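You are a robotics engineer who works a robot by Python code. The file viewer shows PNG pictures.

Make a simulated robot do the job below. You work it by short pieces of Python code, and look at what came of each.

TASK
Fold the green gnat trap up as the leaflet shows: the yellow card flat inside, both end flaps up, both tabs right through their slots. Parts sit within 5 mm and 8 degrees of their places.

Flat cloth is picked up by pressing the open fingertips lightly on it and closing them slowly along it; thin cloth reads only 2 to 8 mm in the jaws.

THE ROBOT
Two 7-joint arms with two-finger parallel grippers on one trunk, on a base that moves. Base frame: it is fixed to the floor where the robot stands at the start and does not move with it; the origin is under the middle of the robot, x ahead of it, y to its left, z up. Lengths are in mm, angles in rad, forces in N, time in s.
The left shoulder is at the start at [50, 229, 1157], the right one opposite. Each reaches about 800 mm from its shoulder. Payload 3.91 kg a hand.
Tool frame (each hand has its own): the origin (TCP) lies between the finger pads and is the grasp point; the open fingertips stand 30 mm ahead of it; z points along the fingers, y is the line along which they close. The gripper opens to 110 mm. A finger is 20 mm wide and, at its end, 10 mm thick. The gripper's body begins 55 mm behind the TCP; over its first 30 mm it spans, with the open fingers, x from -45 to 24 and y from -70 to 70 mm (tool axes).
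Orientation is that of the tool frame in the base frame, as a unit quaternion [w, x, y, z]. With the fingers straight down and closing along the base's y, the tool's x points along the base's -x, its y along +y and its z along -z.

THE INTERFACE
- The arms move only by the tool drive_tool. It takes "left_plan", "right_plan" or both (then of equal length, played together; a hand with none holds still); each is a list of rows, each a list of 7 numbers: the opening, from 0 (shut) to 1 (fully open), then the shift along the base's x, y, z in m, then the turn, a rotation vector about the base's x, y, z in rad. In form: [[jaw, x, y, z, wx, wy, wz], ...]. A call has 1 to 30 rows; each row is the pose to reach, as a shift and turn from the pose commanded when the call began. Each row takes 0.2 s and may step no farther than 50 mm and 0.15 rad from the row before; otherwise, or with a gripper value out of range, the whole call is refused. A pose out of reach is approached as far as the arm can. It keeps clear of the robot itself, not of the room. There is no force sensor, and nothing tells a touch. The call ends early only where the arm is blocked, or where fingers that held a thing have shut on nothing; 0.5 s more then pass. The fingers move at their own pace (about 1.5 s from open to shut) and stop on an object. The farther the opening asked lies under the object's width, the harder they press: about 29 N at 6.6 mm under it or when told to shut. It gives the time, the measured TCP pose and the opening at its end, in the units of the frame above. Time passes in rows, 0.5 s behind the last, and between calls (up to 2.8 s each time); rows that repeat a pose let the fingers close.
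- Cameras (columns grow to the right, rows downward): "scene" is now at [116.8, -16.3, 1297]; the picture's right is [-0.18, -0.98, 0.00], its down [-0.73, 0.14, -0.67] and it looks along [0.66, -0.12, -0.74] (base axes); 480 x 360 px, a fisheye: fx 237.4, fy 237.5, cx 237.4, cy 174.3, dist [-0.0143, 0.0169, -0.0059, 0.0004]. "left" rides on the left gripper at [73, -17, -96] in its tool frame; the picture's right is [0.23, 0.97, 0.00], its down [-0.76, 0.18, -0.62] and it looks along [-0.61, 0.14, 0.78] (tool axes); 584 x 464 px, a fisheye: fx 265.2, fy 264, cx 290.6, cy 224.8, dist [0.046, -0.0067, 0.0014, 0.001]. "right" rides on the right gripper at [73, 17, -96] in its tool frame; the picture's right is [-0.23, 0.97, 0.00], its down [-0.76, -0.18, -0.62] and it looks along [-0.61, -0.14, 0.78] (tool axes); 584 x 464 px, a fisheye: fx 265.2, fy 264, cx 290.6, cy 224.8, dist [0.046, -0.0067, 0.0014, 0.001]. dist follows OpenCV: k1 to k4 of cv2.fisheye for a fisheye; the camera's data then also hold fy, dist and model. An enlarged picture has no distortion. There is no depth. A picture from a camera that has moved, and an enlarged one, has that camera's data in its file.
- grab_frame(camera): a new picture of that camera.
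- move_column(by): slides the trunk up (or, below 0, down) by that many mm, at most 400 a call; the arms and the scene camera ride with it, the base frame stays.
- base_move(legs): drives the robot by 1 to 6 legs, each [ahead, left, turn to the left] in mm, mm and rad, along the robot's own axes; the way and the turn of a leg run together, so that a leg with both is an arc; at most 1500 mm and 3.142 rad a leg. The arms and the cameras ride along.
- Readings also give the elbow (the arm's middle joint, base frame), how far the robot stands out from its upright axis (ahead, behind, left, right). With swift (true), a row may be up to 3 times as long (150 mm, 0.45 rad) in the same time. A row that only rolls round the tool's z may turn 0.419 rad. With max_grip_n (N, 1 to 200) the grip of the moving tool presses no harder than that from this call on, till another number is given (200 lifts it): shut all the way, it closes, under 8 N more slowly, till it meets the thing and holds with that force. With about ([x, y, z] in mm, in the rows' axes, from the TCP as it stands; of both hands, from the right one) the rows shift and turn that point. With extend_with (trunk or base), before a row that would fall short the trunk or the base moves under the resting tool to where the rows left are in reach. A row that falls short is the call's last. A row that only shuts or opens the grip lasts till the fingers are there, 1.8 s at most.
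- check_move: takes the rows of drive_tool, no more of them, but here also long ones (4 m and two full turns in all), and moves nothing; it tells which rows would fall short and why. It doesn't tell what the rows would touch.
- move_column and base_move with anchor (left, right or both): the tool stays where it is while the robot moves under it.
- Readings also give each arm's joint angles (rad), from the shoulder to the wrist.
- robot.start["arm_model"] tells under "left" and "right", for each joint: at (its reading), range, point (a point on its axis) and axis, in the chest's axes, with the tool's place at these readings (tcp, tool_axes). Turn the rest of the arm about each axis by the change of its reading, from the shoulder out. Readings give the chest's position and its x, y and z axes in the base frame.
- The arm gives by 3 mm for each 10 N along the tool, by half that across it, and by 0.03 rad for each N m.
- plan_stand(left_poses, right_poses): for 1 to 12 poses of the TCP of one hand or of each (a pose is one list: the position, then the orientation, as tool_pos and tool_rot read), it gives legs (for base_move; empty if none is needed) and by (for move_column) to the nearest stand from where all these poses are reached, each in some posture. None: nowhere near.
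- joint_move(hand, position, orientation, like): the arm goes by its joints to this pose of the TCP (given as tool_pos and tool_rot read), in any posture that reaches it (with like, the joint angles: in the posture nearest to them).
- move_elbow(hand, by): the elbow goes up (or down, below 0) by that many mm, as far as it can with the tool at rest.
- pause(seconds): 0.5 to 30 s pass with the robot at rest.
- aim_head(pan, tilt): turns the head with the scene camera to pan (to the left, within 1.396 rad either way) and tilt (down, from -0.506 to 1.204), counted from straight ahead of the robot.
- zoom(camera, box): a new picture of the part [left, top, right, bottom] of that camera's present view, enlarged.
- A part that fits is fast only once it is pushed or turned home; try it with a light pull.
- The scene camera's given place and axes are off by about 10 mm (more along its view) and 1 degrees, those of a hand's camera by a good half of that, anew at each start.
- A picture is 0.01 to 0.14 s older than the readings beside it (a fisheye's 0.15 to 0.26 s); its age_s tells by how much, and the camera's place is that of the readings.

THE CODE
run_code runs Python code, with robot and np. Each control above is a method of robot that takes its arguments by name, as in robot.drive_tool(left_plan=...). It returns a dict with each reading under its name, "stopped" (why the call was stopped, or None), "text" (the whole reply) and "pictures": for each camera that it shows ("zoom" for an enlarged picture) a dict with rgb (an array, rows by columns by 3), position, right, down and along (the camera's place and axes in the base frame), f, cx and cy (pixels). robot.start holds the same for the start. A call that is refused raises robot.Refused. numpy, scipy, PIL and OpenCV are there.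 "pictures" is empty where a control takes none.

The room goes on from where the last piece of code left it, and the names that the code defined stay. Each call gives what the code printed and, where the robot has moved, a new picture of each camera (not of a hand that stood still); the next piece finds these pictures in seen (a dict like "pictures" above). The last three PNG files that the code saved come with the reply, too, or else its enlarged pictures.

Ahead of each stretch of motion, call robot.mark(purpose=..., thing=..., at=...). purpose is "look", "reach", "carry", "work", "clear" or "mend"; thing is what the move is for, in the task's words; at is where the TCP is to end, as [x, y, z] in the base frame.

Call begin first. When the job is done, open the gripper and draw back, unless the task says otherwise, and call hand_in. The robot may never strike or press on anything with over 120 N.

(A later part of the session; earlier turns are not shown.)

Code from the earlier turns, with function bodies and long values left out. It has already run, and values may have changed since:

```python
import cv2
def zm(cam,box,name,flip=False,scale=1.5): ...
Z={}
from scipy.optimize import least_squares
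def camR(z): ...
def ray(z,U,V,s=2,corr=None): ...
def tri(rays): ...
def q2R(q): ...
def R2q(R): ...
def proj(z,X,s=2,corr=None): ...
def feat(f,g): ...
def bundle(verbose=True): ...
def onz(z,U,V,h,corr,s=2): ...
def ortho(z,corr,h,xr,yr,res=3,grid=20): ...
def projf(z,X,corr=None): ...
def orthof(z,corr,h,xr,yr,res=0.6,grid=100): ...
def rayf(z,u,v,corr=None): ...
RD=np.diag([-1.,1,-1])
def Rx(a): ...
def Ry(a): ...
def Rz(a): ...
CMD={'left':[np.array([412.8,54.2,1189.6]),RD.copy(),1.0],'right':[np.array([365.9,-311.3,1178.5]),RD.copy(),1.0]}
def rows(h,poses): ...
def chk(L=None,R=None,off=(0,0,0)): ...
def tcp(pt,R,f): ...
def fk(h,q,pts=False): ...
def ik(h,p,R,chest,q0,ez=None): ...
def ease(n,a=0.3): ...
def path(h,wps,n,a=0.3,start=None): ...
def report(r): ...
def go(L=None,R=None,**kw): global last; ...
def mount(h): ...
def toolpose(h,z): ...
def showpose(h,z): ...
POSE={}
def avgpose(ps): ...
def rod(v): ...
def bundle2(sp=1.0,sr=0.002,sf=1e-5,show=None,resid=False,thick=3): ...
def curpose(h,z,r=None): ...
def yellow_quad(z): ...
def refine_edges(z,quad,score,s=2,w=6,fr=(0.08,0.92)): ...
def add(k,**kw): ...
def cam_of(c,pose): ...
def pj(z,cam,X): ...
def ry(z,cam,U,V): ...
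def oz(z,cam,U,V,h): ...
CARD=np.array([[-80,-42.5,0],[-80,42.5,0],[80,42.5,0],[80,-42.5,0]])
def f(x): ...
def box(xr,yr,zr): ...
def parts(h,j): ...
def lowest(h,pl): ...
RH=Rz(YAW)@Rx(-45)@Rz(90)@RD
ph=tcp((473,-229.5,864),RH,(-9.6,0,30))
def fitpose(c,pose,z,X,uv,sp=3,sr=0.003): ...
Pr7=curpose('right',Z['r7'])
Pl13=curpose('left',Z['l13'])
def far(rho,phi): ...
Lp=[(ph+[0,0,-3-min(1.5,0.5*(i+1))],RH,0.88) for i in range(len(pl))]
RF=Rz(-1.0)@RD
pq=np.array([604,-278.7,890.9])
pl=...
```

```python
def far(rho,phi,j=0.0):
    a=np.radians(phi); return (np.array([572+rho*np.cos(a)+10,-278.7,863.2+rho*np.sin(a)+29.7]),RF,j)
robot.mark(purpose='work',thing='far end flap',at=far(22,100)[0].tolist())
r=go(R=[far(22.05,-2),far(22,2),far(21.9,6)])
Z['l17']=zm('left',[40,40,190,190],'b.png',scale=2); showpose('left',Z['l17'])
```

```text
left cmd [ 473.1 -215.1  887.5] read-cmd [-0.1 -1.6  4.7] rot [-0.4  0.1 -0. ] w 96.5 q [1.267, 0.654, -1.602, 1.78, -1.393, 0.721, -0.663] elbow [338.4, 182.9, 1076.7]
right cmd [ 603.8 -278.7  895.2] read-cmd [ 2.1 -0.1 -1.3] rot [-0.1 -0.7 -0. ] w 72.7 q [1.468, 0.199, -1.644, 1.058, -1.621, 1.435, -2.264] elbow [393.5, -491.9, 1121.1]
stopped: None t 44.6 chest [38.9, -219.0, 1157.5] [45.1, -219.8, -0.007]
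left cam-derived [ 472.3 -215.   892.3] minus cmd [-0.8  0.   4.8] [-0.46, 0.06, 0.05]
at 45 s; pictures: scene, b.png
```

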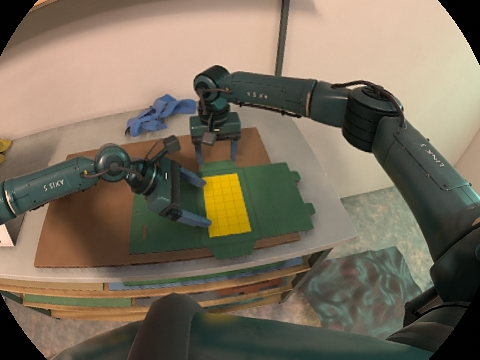

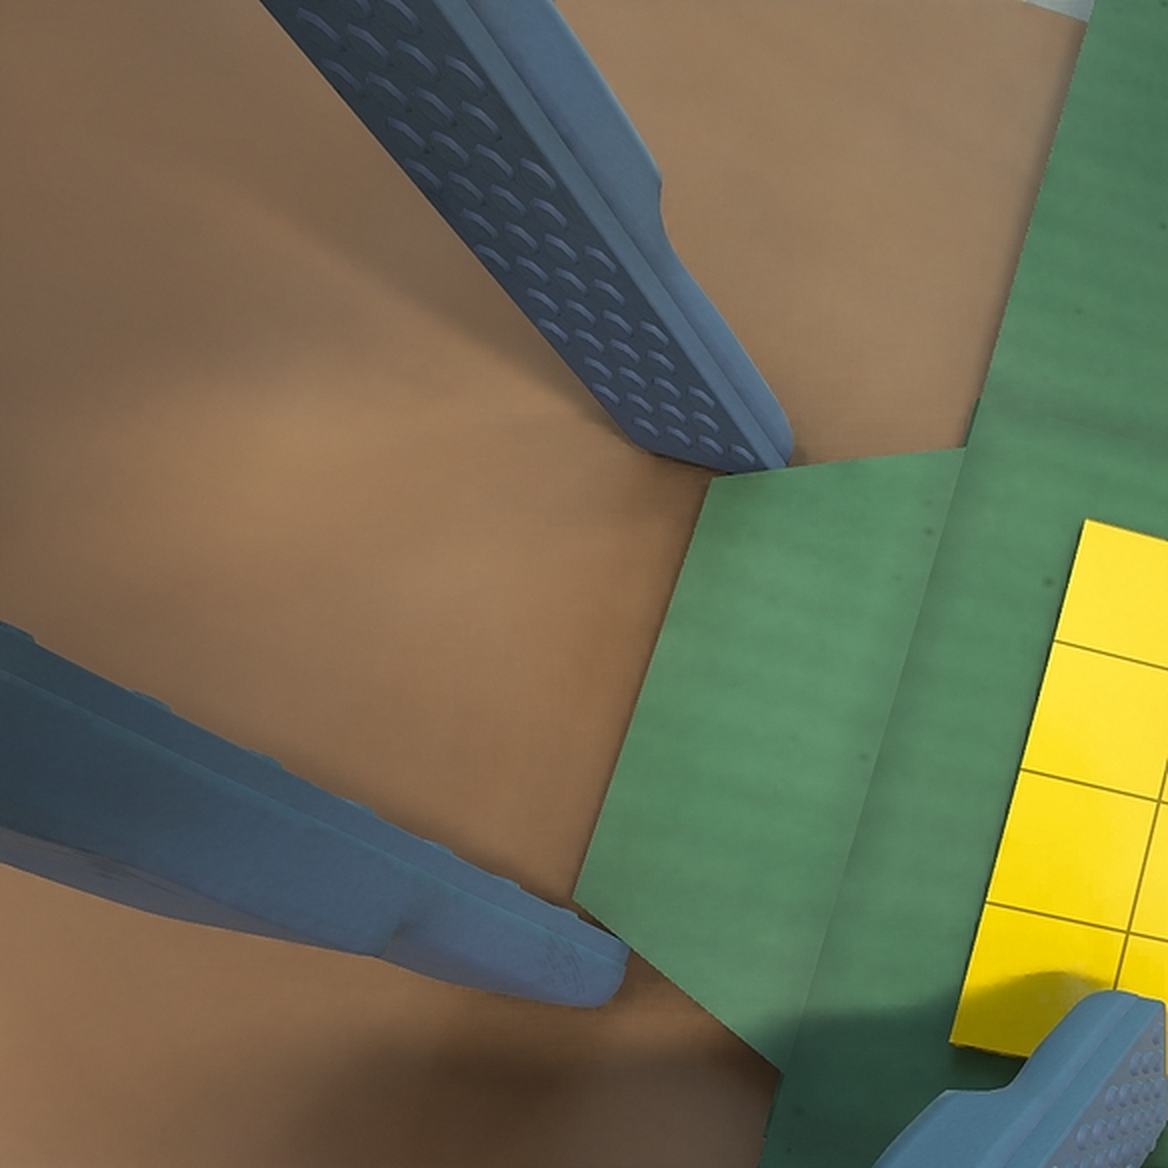

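```python
r=go(R=[far(21.8,a) for a in (10,15,20,26,32,38,44,49,52)])
Z['l18']=zm('left',[40,40,190,190],'b.png',scale=1.5); showpose('left',Z['l18'])
```

```text
left cmd [ 473.1 -215.1  887.5] read-cmd [1.  0.4 5.1] rot [-0.3  0.  -0. ] w 96.5 q [1.265, 0.654, -1.599, 1.777, -1.389, 0.724, -0.672] elbow [338.4, 182.9, 1076.7]
right cmd [ 595.4 -278.7  910.1] read-cmd [ 1.1 -1.  -3.4] rot [-0.1 -0.2  0.1] w 49.2 q [1.489, 0.218, -1.635, 1.107, -1.611, 1.461, -2.238] elbow [395.4, -496.9, 1129.0]
stopped: stopped in row 7 (right hand): the held thing left the tool; the commanded pose is now the measured one t 47.1 chest [39.1, -219.0, 1157.3] [45.1, -219.9, -0.007]
clock: 47.1
left_tool_pos: [474.1, -214.7, 892.6]
left_tool_rot: [-0.274, -0.649, 0.656, -0.271]
left_gripper_width: 96.5
left_joint angles: [1.265, 0.654, -1.599, 1.777, -1.389, 0.724, -0.672]
left_elbow: [338.4, 182.9, 1076.7]
right_tool_pos: [596.5, -279.7, 906.7]
right_tool_rot: [0.002, 0.008, 1.0, -0.001]
right_gripper_width: 49.2
right_joint angles: [1.489, 0.218, -1.635, 1.107, -1.611, 1.461, -2.238]
right_elbow: [395.4, -496.9, 1129.0]
right joints allow a turn about the tool's z of: [5.236, -0.698]
trunk travel left (down, up): [-377.0, 126.0]
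robot x, y, heading: [45.1, -219.9, -0.007]
stands out: [606.0, 295.0, 462.0, 341.0]
chest position: [39.1, -219.0, 1157.3]
chest axes: [[1.0, -0.0048, 0.0001], [0.0048, 1.0, 0.0], [-0.0001, 0.0, 1.0]]
head pan, tilt: [-0.185, 0.836]
stopped in row 7 (right hand): the held thing left the tool; the commanded pose is now the measured one
left cam-derived [ 472.4 -216.8  892.5] minus cmd [-0.8 -1.7  5. ] [-0.5, -0.02, -0.05]
at 47 s; pictures: scene, right, b.png
```

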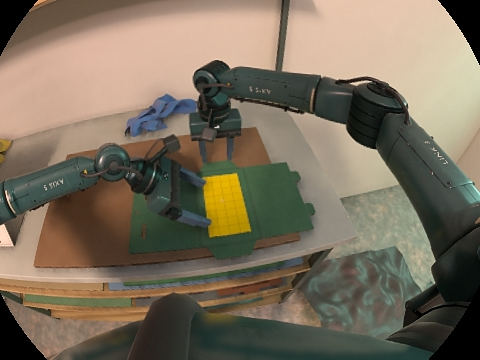

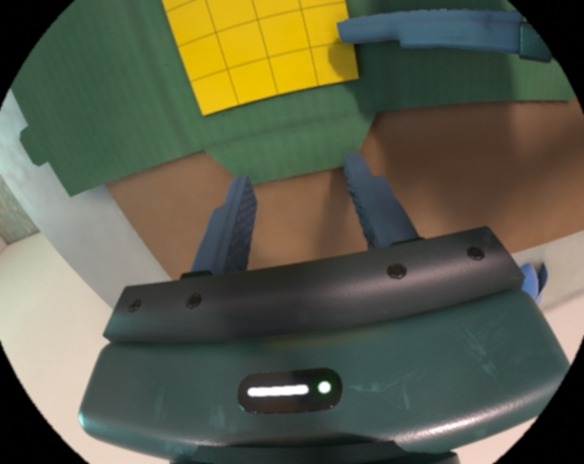

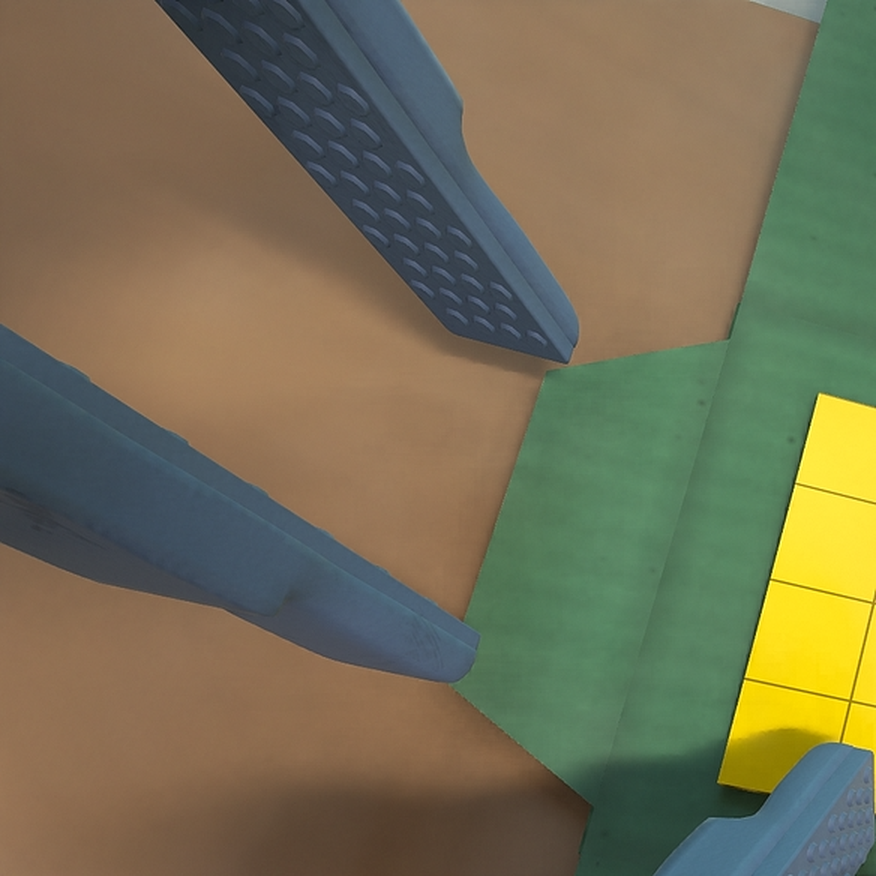

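```python
last=robot.pause(seconds=0.5); report(last)
z=zm('left',[60,0,520,330],'a.png',scale=2); Z['l19']=z; showpose('left',z)
zr=zm('right',[170,40,430,300],None); showpose('right',zr)
def track(za,zb,pts,win=15):
    a=cv2.cvtColor(np.ascontiguousarray(za['rgb']),cv2.COLOR_RGB2GRAY); b=cv2.cvtColor(np.ascontiguousarray(zb['rgb']),cv2.COLOR_RGB2GRAY)
    p=np.float32((np.array(pts)+.5)/2-.5).reshape(-1,1,2); q,st,e=cv2.calcOpticalFlowPyrLK(a,b,p,None,winSize=(win,win),maxLevel=1)
    return (q.reshape(-1,2)+.5)*2-.5
q0=[(725,452),(712,589),(413,531),(451,379)]
for k in ('l11','l19'):
    q=refine_edges(Z[k],q0,yellow_quad(Z[k]),fr=(0.25,0.75),w=4)
    cam=cam_of('l',(np.zeros(3),np.eye(3)))
    R0=RH.T; x0=np.r_[RH.T@(np.array([472,-277,866])-ph),0,0,0]
    s=least_squares(lambda x:(pj(Z[k],cam,x[:3]+CARD@(R0@rod(x[3:])).T)-q).ravel(),x0)
    Rc=R0@rod(s.x[3:]); print(k,q.ravel(),s.fun)
    for t in ([-9.6,54,30],[-9.6,-54,30]): print('  tip in card frame',Rc.T@(np.array(t)-s.x[:3]))
```

```text
left cmd [ 473.1 -215.1  887.5] read-cmd [0.9 0.3 5.1] rot [-0.3  0.  -0. ] w 96.5 q [1.265, 0.654, -1.599, 1.777, -1.391, 0.724, -0.668] elbow [338.4, 182.9, 1076.7]
right cmd [ 595.4 -278.7  910.1] read-cmd [ 1.2 -1.2 -3.2] rot [-0.1 -0.2  0.1] w 11.8 q [1.489, 0.22, -1.635, 1.107, -1.611, 1.461, -2.238] elbow [393.7, -497.4, 1131.6]
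stopped: None t 49.6 chest [39.1, -219.0, 1157.5] [45.1, -219.9, -0.007]
left cam-derived [ 472.2 -216.8  892.5] minus cmd [-1.  -1.7  5. ] [-0.45, -0.03, -0.03]
right cam-derived [ 599.4 -277.5  906.3] minus cmd [ 4.   1.2 -3.8] [-0.13, -0.1, 0.09]
l11 [724.7 452.6 711.2 589.7 411.  532.6 450.3 378.6] [-0.  -0.   0.   0.1  0.1 -0.1 -0.1  0. ]
  tip in card frame [-54.   48.   -1.4]
  tip in card frame [54.  47.6 -1.6]
l19 [725.6 454.  712.7 590.5 413.5 532.8 453.  380.1] [ 0.  0. -0. -0. -0.  0.  0. -0.]
  tip in card frame [-52.9  47.9  -1.2]
  tip in card frame [55.1 47.7 -1.5]
at 50 s; pictures: scene, right, a.png
```

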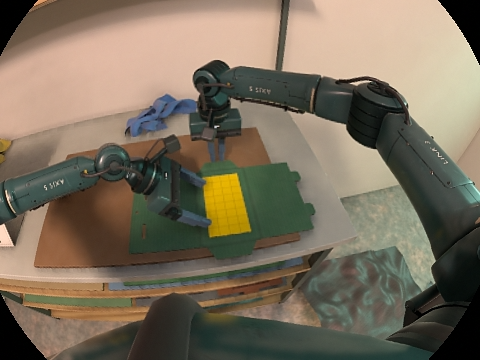

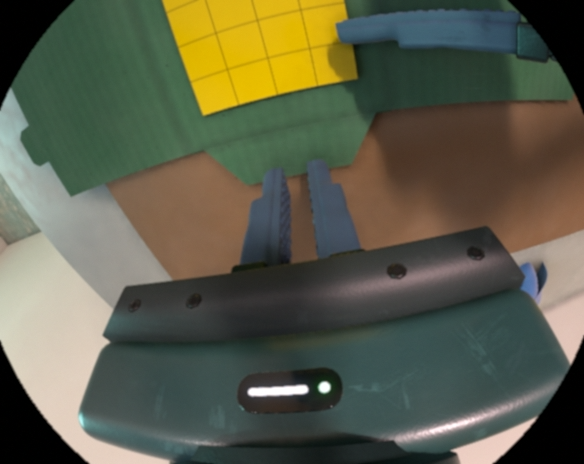

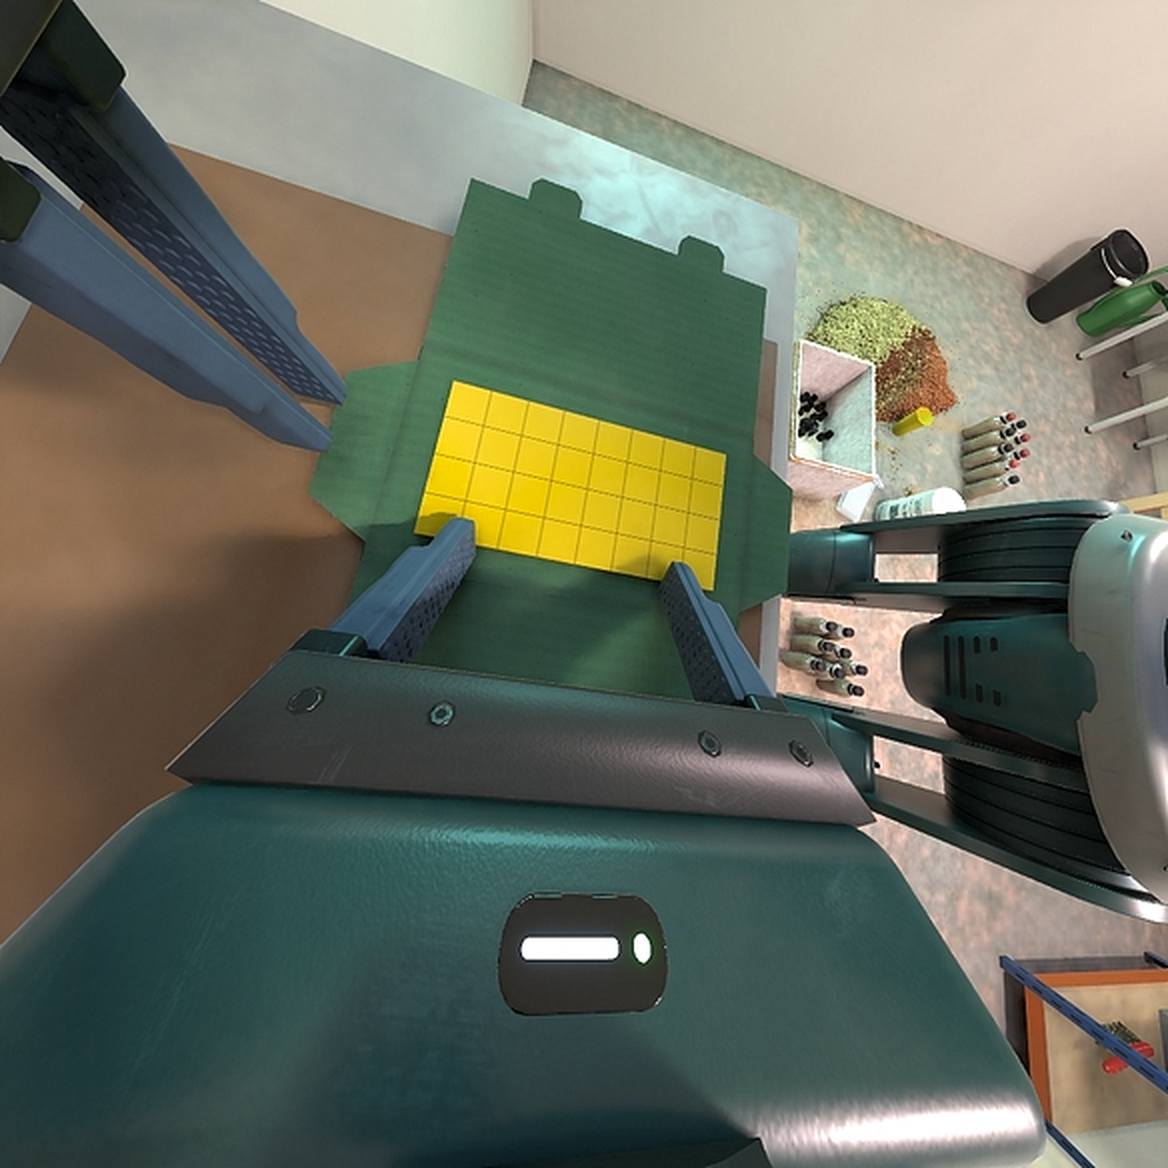

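```python
Pl=curpose('left',Z['l19']); Pr=curpose('right',zr)
CMD['left']=[np.array([472.6,-215.9,892.4]),Pl[1],0.88]; CMD['right']=[Pr[0],Pr[1],0.1]
cam=cam_of('l',(CMD['left'][0],Pl[1]))
z=zm('left',[400,110,500,260],'c.png',scale=2); Z['l20']=z
for uv in [(753,457),(791,489),(786,593),(738,610),(778,343),(417,361),(343,373),(309,494),(363,542)]: print(oz(Z['l19'],cam,*uv,864))
RN=Rz(-0.8)@Ry(-40)@Rz(-90)@RD
def nearE(x,z,y=-272): return (tcp((x,y,z),RN,(0,-55,30)),RN,1.0)
def near(rho,phi,hx=371.0):
    a=np.radians(phi); return nearE(hx-rho*np.cos(a),863.2+rho*np.sin(a))
plR=path('right',[((560,-320,950),Rz(-15)@RD,0.5),((440,-340,965),Ry(-25)@Rz(-60)@RD,1.0),nearE(335,885,-280),nearE(338,857.2)],26,a=0.25)
print([float(v) for v in lowest('right',plR)]); chk(R=plR+[near(26,-12),near(24,45),near(23,90),near(23,125)])
def cloud(h,pose):
    p,R,j=pose; out=[]
    for b in parts(h,j).values():
        g=np.stack(np.meshgrid(*[np.linspace(a,c,max(2,int((c-a)/8)+1)) for a,c in b]),-1).reshape(-1,3); out.append(p+g@R.T)
    return np.vstack(out)
from scipy.spatial import cKDTree
def gap(Lp,Rp): return [round(float(cKDTree(cloud('left',a)).query(cloud('right',b))[0].min())) for a,b in zip(Lp,Rp)]
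print(gap([CMD['left']]*30,plR+[near(26,-12),near(24,45),near(23,90),near(23,125)]))
```

```text
[ 370.8 -324.   864. ]
[ 342.6 -309.   864. ]
[ 342.4 -241.9  864. ]
[ 373.3 -226.8  864. ]
[ 358.3 -411.7  864. ]
[ 570.9 -328.5  864. ]
[ 602.3 -311.3  864. ]
[ 600.9 -246.2  864. ]
[ 573.1 -228.1  864. ]
[878.7, 885.5, 896.5, 909.5, 919.2, 921.2, 922.4, 923.0, 923.1, 922.7, 921.8, 920.4, 918.6, 916.3, 913.7, 910.8, 907.8, 904.1, 899.8, 894.8, 889.1, 883.4, 877.8, 865.0, 854.2, 850.8]
every row is in reach
[7, 11, 15, 20, 23, 24, 26, 30, 34, 38, 41, 44, 46, 47, 48, 52, 57, 63, 68, 72, 75, 78, 73, 62, 52, 49, 50, 63, 47, 35]
at 50 s; pictures: scene, c.png
```

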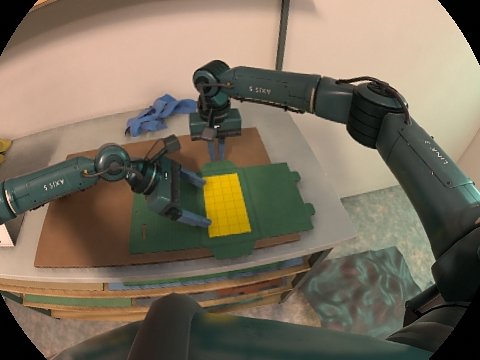

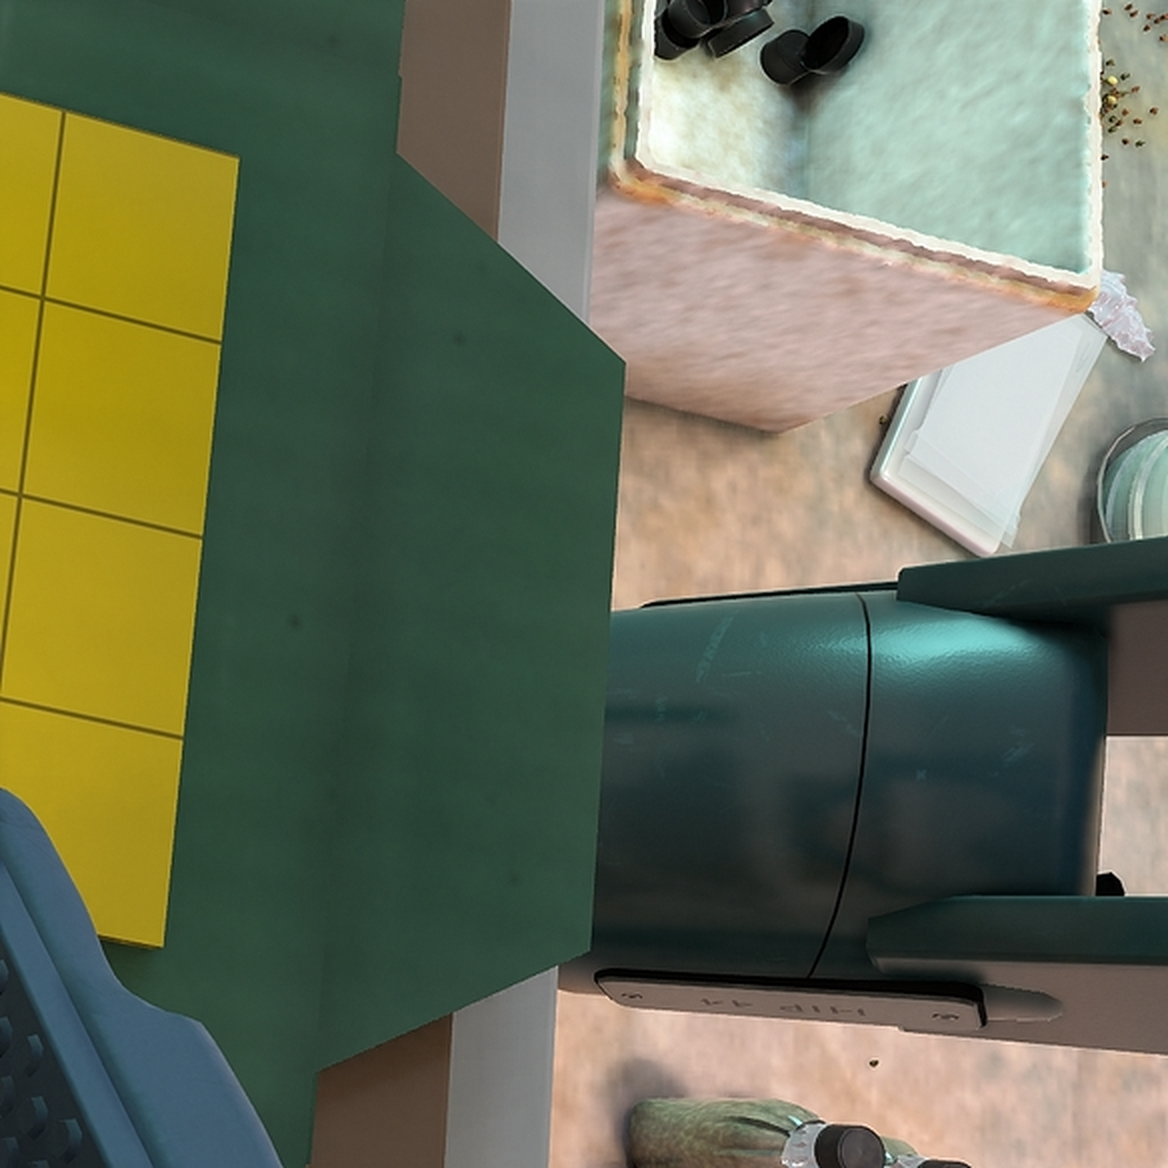

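```python
for uv in [(397,152),(626,363),(590,951),(317,1072)]: print(oz(Z['l20'],cam,*uv,864))
p0,R0,_=CMD['left']
Lp=[(p0+[0,0,-min(4,0.5*(i+1))],R0,0.88) for i in range(len(plR))]
robot.mark(purpose='reach',thing='near end flap',at=plR[-1][0].tolist())
r=go(L=Lp,R=plR)
Z['l21']=zm('left',[400,110,520,260],'a.png',scale=1.5); showpose('left',Z['l21'])
Z['r10']=zm('right',[120,90,340,300],'b.png',scale=1.5); showpose('right',Z['r10'])
```

```text
[ 370.7 -326.4  864. ]
[ 341.2 -308.7  864. ]
[ 342.  -242.9  864. ]
[ 372.2 -225.5  864. ]
left cmd [ 472.6 -215.9  888.4] read-cmd [ 0.2 -0.4  5. ] rot [-0.3  0.  -0. ] w 96.5 q [1.262, 0.656, -1.595, 1.778, -1.388, 0.721, -0.674] elbow [337.5, 183.5, 1078.5]
right cmd [ 360.8 -272.3  915.5] read-cmd [ 1.5 -1.6 -0.8] rot [ 0.  -0.2 -0.2] w 109.9 q [1.567, 0.276, -1.991, 2.429, -2.454, 1.74, 0.668] elbow [394.3, -514.4, 1147.1]
stopped: None t 55.5 chest [39.7, -217.9, 1155.2] [45.1, -219.8, -0.007]
left cam-derived [ 472.2 -216.5  892. ] minus cmd [-0.4 -0.6  3.6] [-0.51, 0.01, -0.07]
right cam-derived [ 362.6 -273.9  916.5] minus cmd [ 1.8 -1.6  0.9] [0.18, -0.35, -0.04]
at 56 s; pictures: scene, right, a.png, b.png
```

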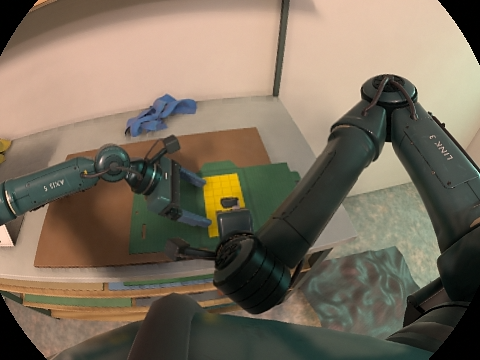

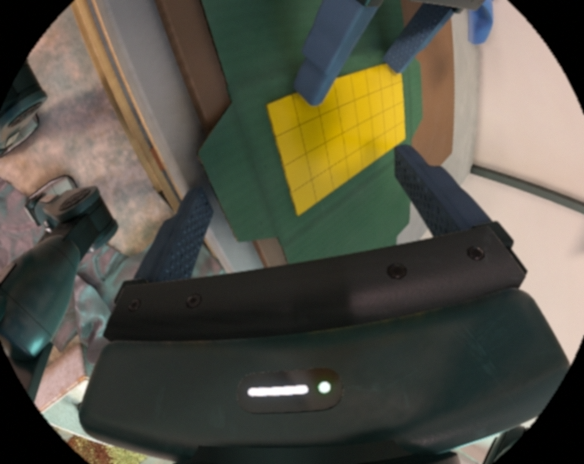

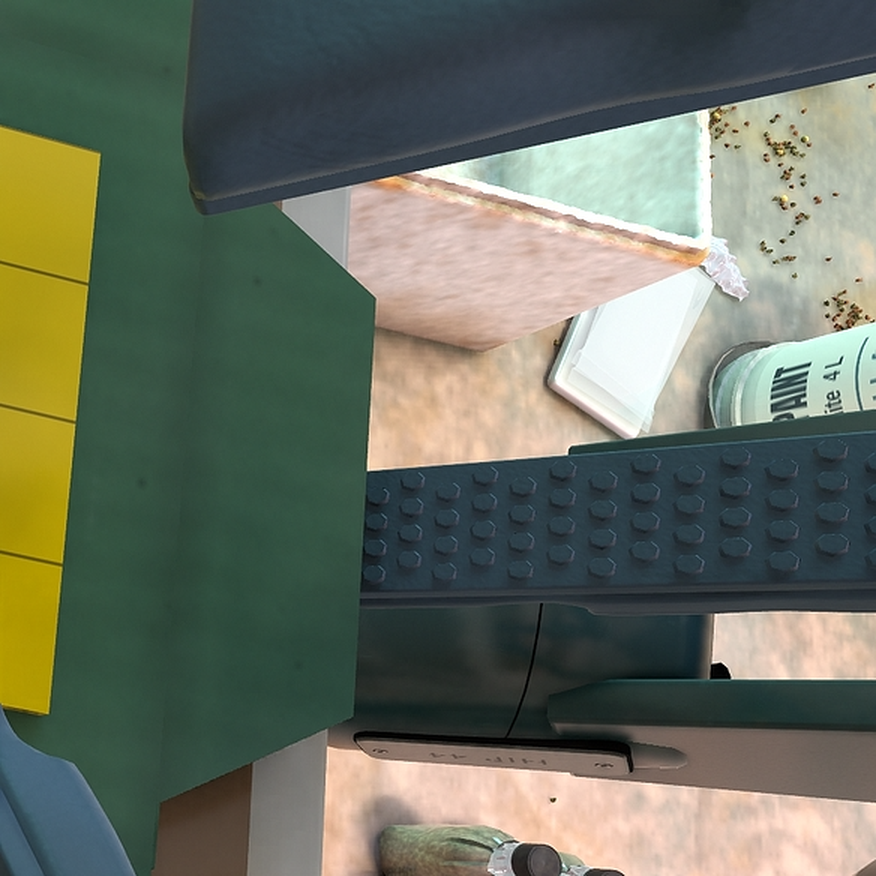

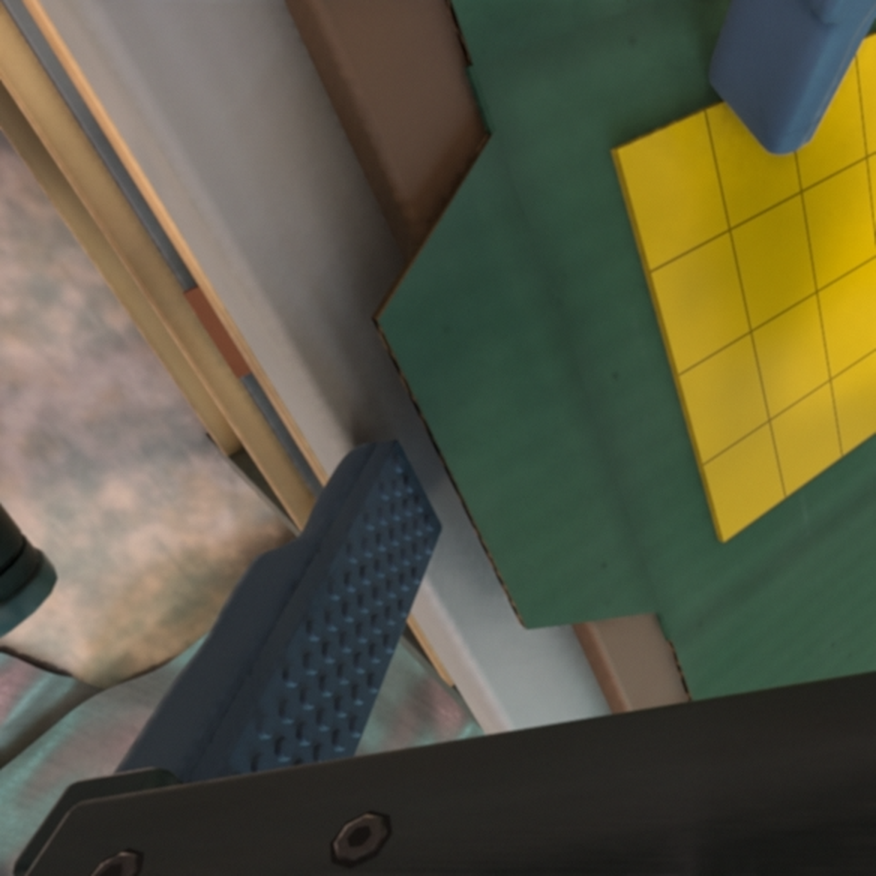

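```python
CMD['right'][0]=CMD['right'][0]+[1,-1,0]
robot.mark(purpose='work',thing='near end flap',at=near(24,100)[0].tolist())
r=go(R=[nearE(341,857.1),nearE(343.5,857.1),nearE(345.3,857.3)]+[near(*a) for a in [(26,-6),(25.7,2),(25.3,10),(25,18),(24.7,26),(24.4,34),(24.2,41),(24,45)]])
Z['l22']=zm('left',[400,110,520,260],'a.png',scale=1.5); showpose('left',Z['l22'])
Z['r11']=zm('right',[120,90,340,300],'b.png',scale=1.5); showpose('right',Z['r11'])
```

```text
left cmd [ 472.6 -215.9  888.4] read-cmd [1.4 0.4 5.2] rot [-0.4 -0.1  0.2] w 96.5 q [1.262, 0.656, -1.595, 1.777, -1.388, 0.717, -0.672] elbow [337.1, 183.3, 1077.7]
right cmd [ 376.9 -272.3  938.5] read-cmd [-1.7  0.8 -0.1] rot [-0.2  0.4  0.1] w 109.9 q [1.62, 0.312, -1.92, 2.419, -2.37, 1.71, 0.597] elbow [389.1, -529.8, 1165.2]
stopped: None t 58.1 chest [39.7, -218.0, 1155.2] [45.1, -219.9, -0.007]
left cam-derived [ 473.7 -215.4  892.7] minus cmd [1.1 0.5 4.3] [-0.56, -0.07, 0.13]
right cam-derived [ 376.1 -271.5  937.7] minus cmd [-0.8  0.8 -0.8] [-0.12, 0.22, 0.21]
at 58 s; pictures: scene, right, a.png, b.png
```

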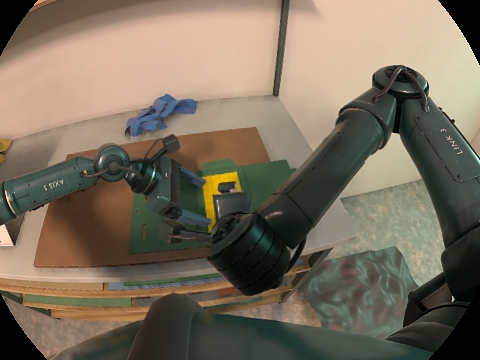

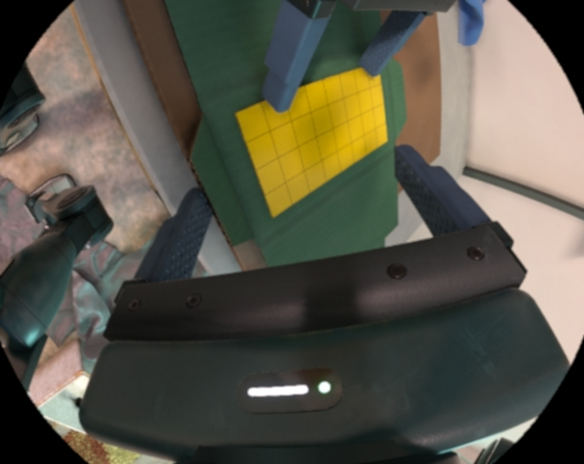

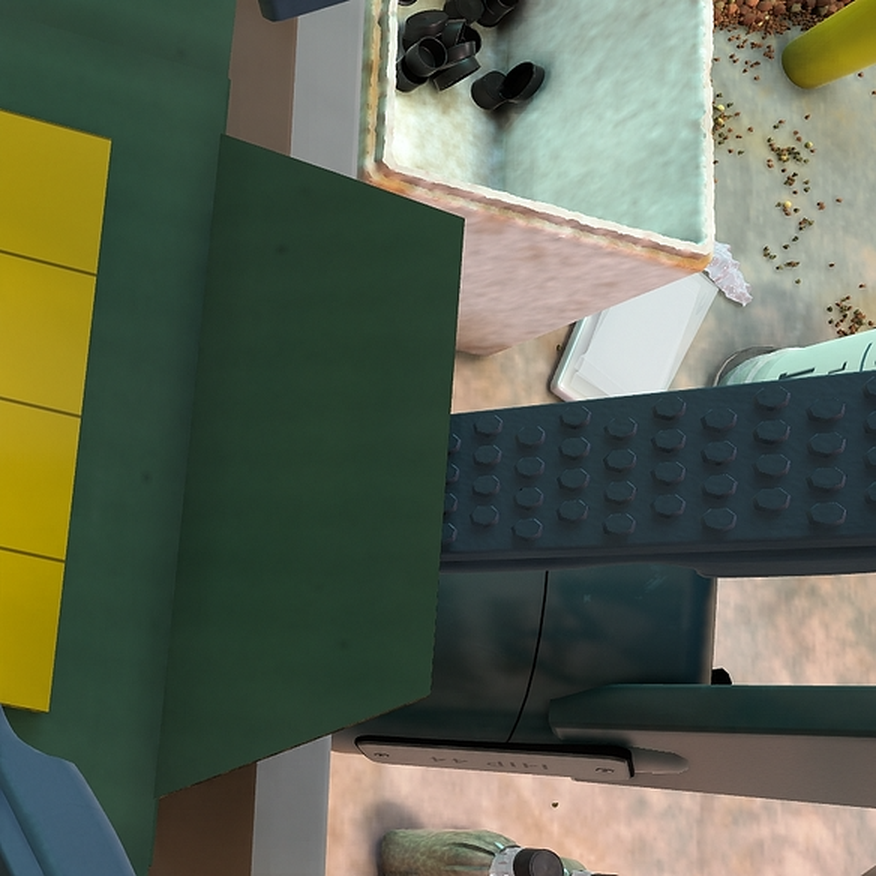

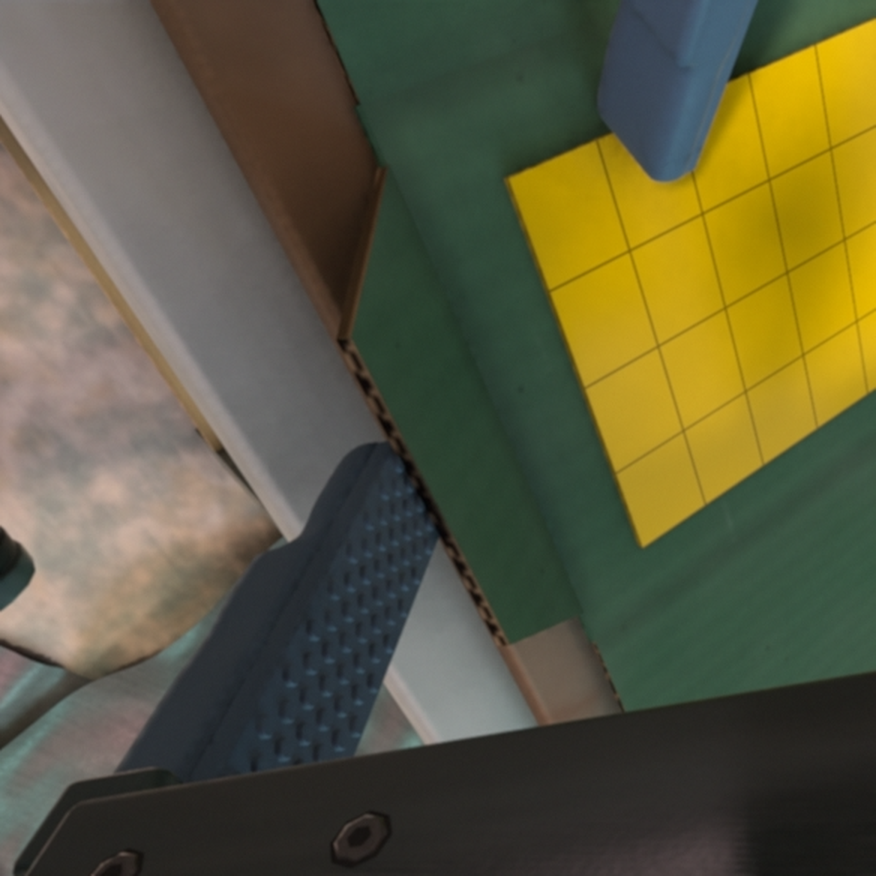

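```python
HZ=-1.5
def mpt(m,a):
    part,s,r,n=m   # s along hinge, r from hinge, n: 0 = inner face, -3 = outer face
    if part=='floor': return np.array([s,r,n],float)
    th=np.radians(a[part]); o=n-HZ; d=r*np.cos(th)-o*np.sin(th); h=HZ+r*np.sin(th)+o*np.cos(th)
    return np.array({'nf':[-100-d,s,h],'ff':[100+d,s,h],'tw':[s,-60-d,h],'sw':[s,60+d,h]}[part])
MP=dict(cNL=('floor',-80.5,42.5,2),cNR=('floor',-80.5,-42.5,2),cFL=('floor',79.5,42.5,2),cFR=('floor',79.5,-42.5,2),
 nfL=('nf',33.2,29.7,0),nfR=('nf',-33.2,29.7,0),nfL0=('nf',50.5,0.5,0),nfR0=('nf',-50.5,0.5,0),
 ffL=('ff',33.2,29.7,0),ffR=('ff',-33.2,29.7,0),ffL0=('ff',50.5,0.5,0),ffR0=('ff',-50.5,0.5,0),
 twN=('tw',-99.3,116.3,0),twF=('tw',99.3,116.3,0),swN=('sw',-99.3,151.8,0),swF=('sw',99.3,151.8,0),hole=('sw',0,138.7,0))
ST=dict(p=np.array([471.5,-277,864.]),r=np.radians([0,0,-0.6]),nf=40,ff=2,tw=0,sw=0)
def campose(z,c):
    if c=='s': return cam_of('s',(np.array(z['position']),camR(z)))
    return cam_of(c,curpose({'l':'left','r':'right'}[c],z))
def fit(views,free=('nf',),flat=False,camsig=0.7,show=True):
    ks=list(views); cams=[campose(Z[k],k[0]) for k in ks]
    x0=np.r_[ST['p'],ST['r'],[ST[f] for f in free],np.zeros(3*len(ks))]; o=6+len(free)
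    def f(x):
        a=dict(ST); a.update(zip(free,x[6:o])); R=rod(x[3:6]); r=[]
        for i,k in enumerate(ks):
            sc,pts=views[k]; cam=(cams[i][0]+x[o+3*i:o+3*i+3],cams[i][1])
            for m,uv in pts.items():
                r+=list((pj(Z[k],cam,x[:3]+R@mpt(MP.get(m,m),a))-((np.array(uv)+.5)*2/sc-.5))/2)
        r+=list(x[o:]/camsig)+list((x[:3]-ST['p'])/30)
        if flat: r+=[(x[2]-864)/0.3,x[3]/0.002,x[4]/0.002]
        return np.array(r)
    s=least_squares(f,x0,x_scale='jac',loss='soft_l1'); x=s.x
    ST['p']=x[:3]; ST['r']=x[3:6]; ST.update(zip(free,x[6:o]))
    print('floor',x[:3],'rot',np.degrees(x[3:6]),{f:round(float(ST[f]),1) for f in free},'maxres',abs(s.fun).max().round(1),'dcam',x[o:])
    return s
s=fit({'l22':(1.5,dict(cNR=(111,139),cNL=(48,709),nfR=(464,219),nfL=(430,692),nfR0=(221,133),nfL0=(160,797))),
       'r11':(1.5,dict(cNL=(509,178),cNR=(644,546),nfL=(352,338),nfR=(509,643),nfL0=(386,169),nfR0=(579,616)))})
```

```text
floor [ 473.7 -277.5  867. ] rot [-1.2 -0.3 -0.8] {'nf': 38.0} maxres 3.9 dcam [ 0.7  0.3 -0.1 -0.7 -0.3  0.1]
at 58 s; pictures: none, as the robot has not moved
```

```python
plR=[nearE(*a) for a in [(356,880.8),(358.5,882),(361.5,883.4),(365,885),(369,886.3),(373,887),(377,886.8),(380,886),(381.5,885.6)]]
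p0,R0,_=CMD['left']
Lp=[(p0+[0,0,-min(1.5,0.5*(i+1))],R0,0.88) for i in range(len(plR))]
r=go(L=Lp,R=plR)
Z['l23']=zm('left',[380,80,520,260],'a.png',scale=1.5); showpose('left',Z['l23'])
Z['r12']=zm('right',[120,90,340,300],'b.png',scale=1.5); showpose('right',Z['r12'])
```

```text
left cmd [ 472.6 -215.9  886.9] read-cmd [0.6 0.9 5.8] rot [-0.5 -0.1  0.1] w 96.6 q [1.258, 0.658, -1.593, 1.777, -1.384, 0.719, -0.679] elbow [337.7, 183.6, 1075.7]
right cmd [ 404.3 -272.3  943.9] read-cmd [-3.3  1.1  1. ] rot [-0.1  0.6  0.2] w 109.9 q [1.648, 0.36, -1.897, 2.358, -2.347, 1.635, 0.506] elbow [382.8, -540.8, 1172.3]
stopped: None t 60.4 chest [38.9, -218.8, 1157.4] [45.0, -219.9, -0.007]
left cam-derived [ 472.5 -215.6  889.8] minus cmd [-0.1  0.3  2.9] [-0.66, -0.03, 0.08]
right cam-derived [ 401.4 -271.6  944.5] minus cmd [-3.   0.8  0.6] [0.07, 0.49, 0.2]
at 60 s; pictures: scene, right, a.png, b.png
```

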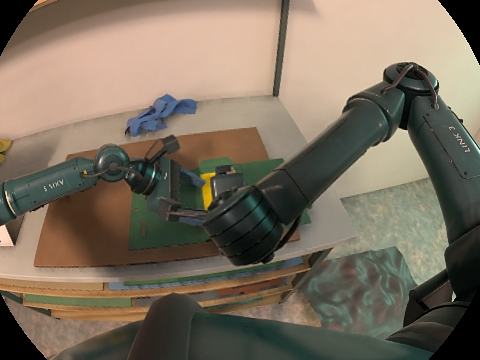

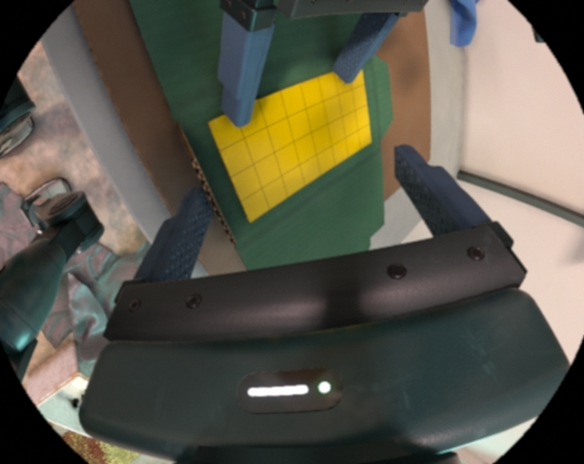

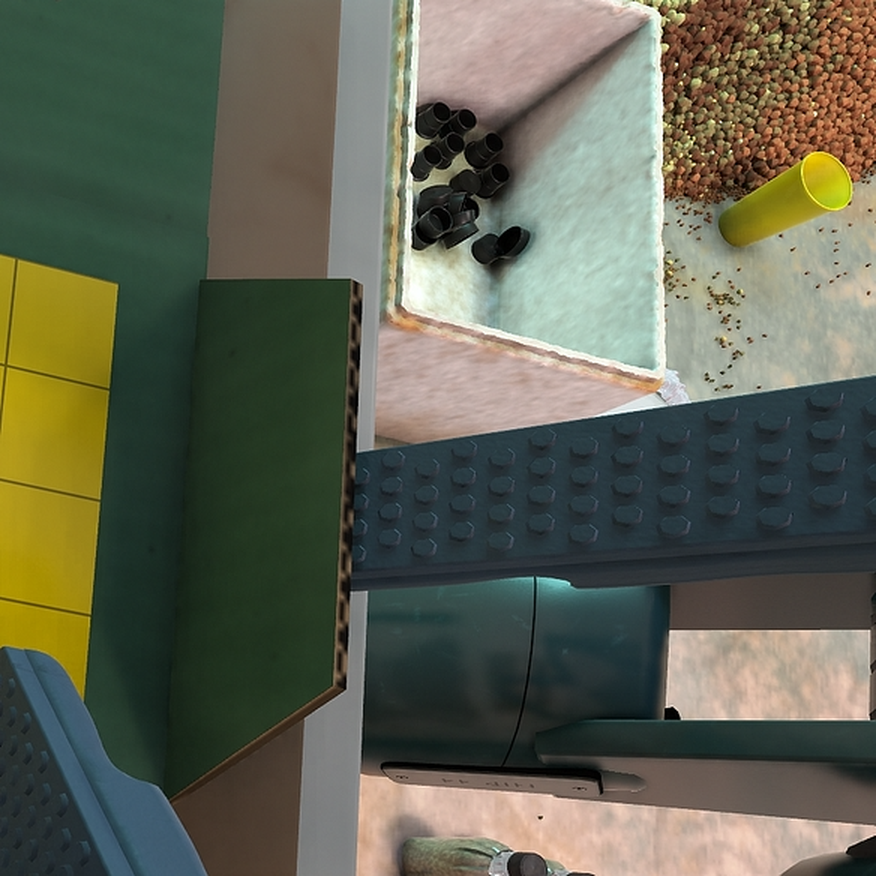

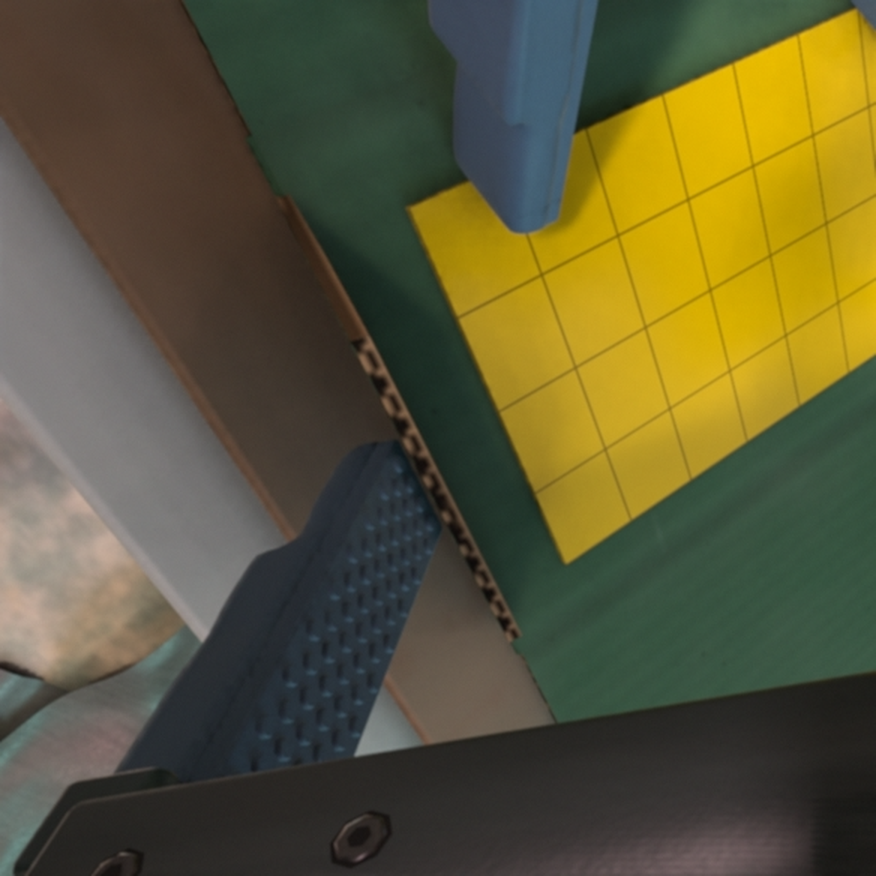

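```python
ST['nf']=80
s=fit({'l23':(1.5,dict(cNR=(118,284),nfR=(351,279),nfL=(334,685),nfR0=(200,280),nfL0=(169,799))),
       'r12':(1.5,dict(cNL=(410,207),cNR=(567,562),nfL=(364,336),nfR=(519,635),nfL0=(292,200)))})
Z['l24']=zm('left',[60,0,520,330],'a.png',scale=2)
Z['s14']=zm('scene',[115,110,335,290],'b.png',scale=2)
```

```text
floor [ 483.6 -275.4  864.5] rot [-0.1 -1.5  0.6] {'nf': 78.9} maxres 4.6 dcam [ 1.2  0.3 -0.2 -1.2 -0.3  0.2]
at 60 s; pictures: a.png, b.png
```

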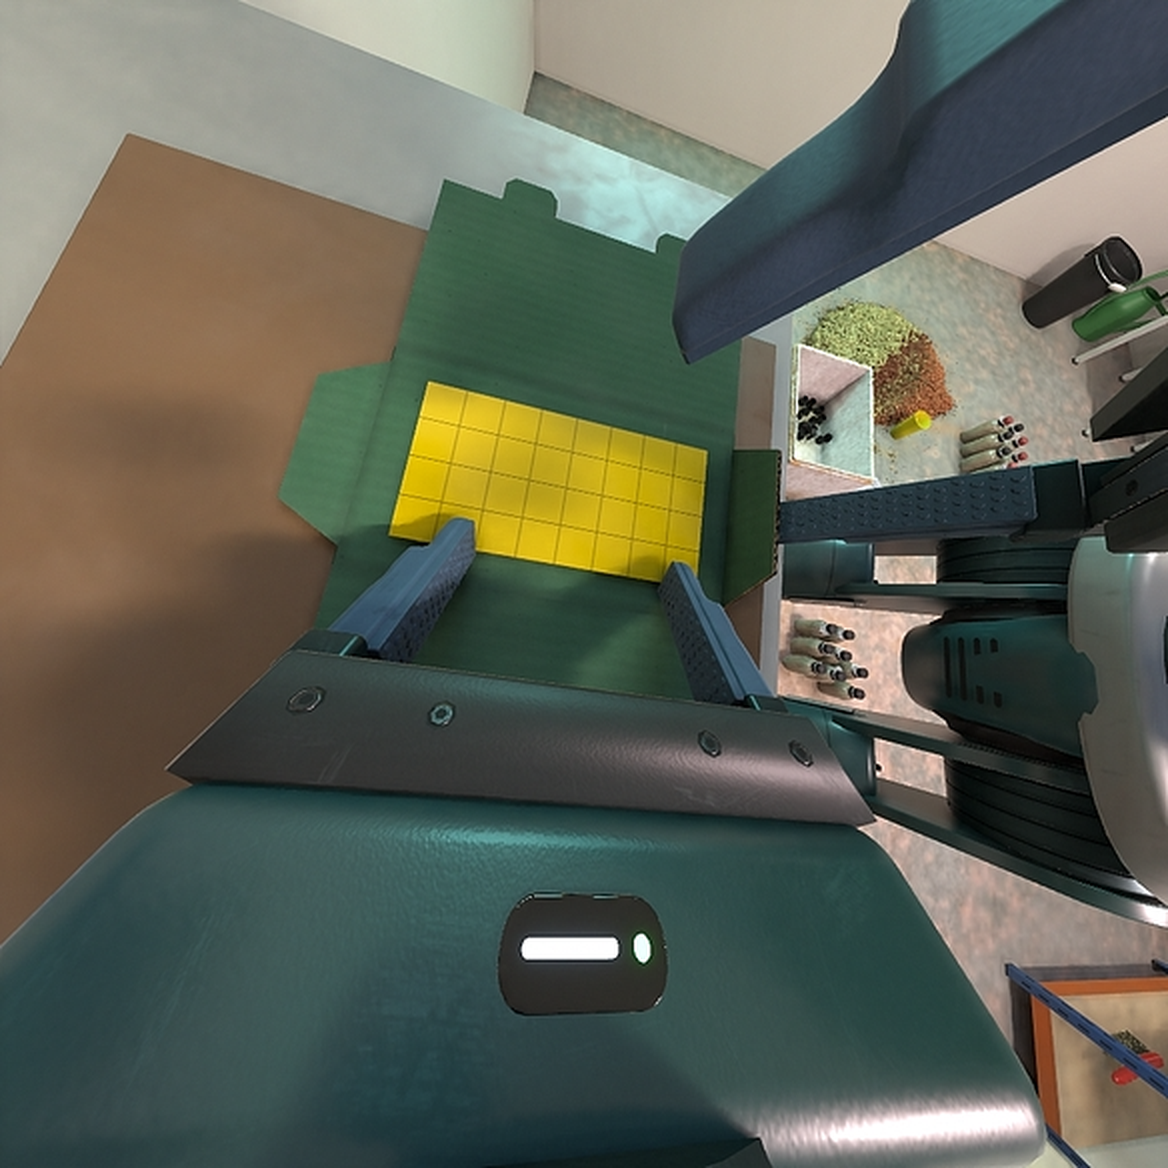

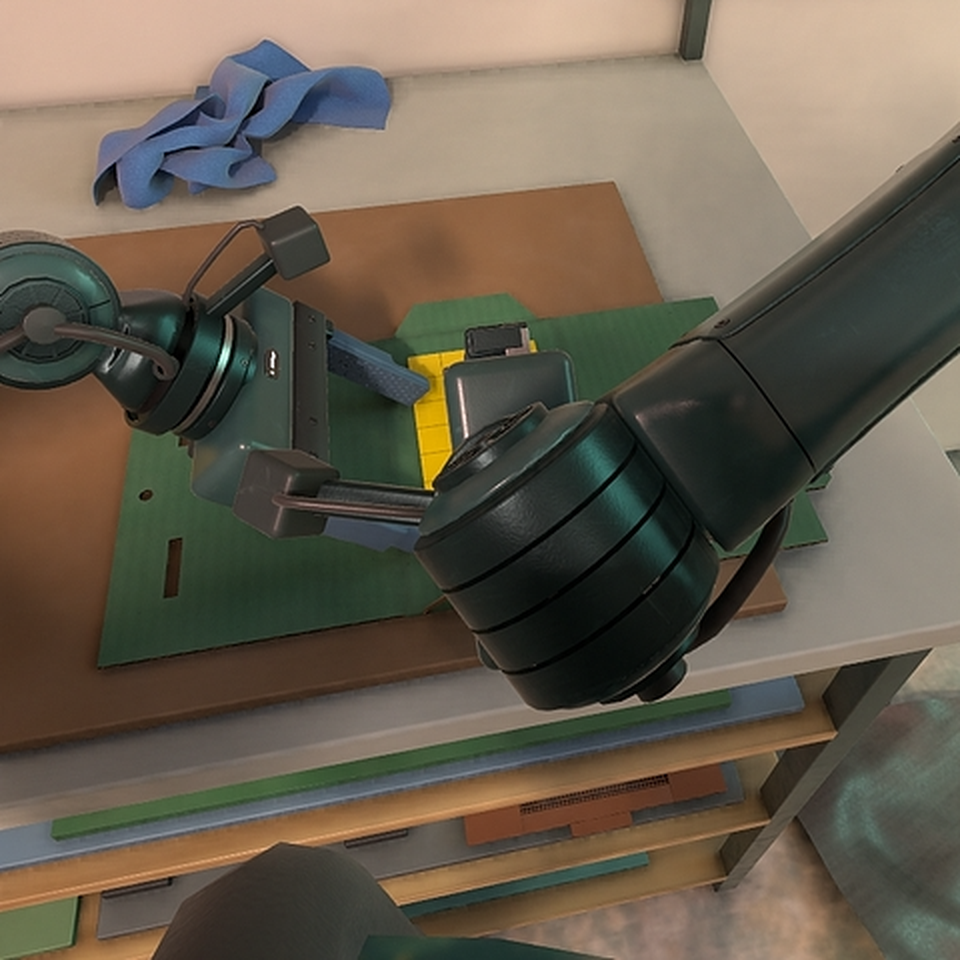

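```python
plR=[nearE(*a) for a in [(381.5,885.6),(381.8,885.6),(382.5,885.7),(384,885.8),(386,885.9),(388.5,885.8),(391,885.4),(393,884.9),(394,884.6)]]
p0,R0,_=CMD['left']
Lp=[(p0+[0,0,-min(3,1.2*(i+1))],R0,0.88) for i in range(len(plR))]
print(gap(Lp,plR))
r=go(L=Lp,R=plR)
Z['l25']=zm('left',[380,80,520,260],'a.png',scale=1.5); showpose('left',Z['l25'])
Z['r13']=zm('right',[120,90,340,300],'b.png',scale=1.5); showpose('right',Z['r13'])
```

```text
[40, 40, 40, 38, 37, 35, 33, 31, 31]
left cmd [ 472.6 -215.9  883.9] read-cmd [ 0.1 -0.1  7.7] rot [-0.8 -0.1  0.2] w 96.6 q [1.255, 0.658, -1.592, 1.775, -1.382, 0.714, -0.682] elbow [336.9, 185.3, 1076.4]
right cmd [ 416.8 -272.3  942.9] read-cmd [-1.8  0.6  2.8] rot [-0.1  0.3  0.1] w 109.9 q [1.651, 0.374, -1.899, 2.323, -2.353, 1.604, 0.471] elbow [382.3, -545.5, 1171.7]
stopped: None t 62.6 chest [38.7, -218.8, 1157.3] [45.1, -219.9, -0.007]
left cam-derived [ 472.3 -215.9  891.9] minus cmd [-0.3 -0.   8. ] [-0.93, -0.09, 0.09]
right cam-derived [ 414.6 -271.2  944.4] minus cmd [-2.3  1.1  1.4] [0.03, 0.26, 0.1]
at 63 s; pictures: scene, right, a.png, b.png
```

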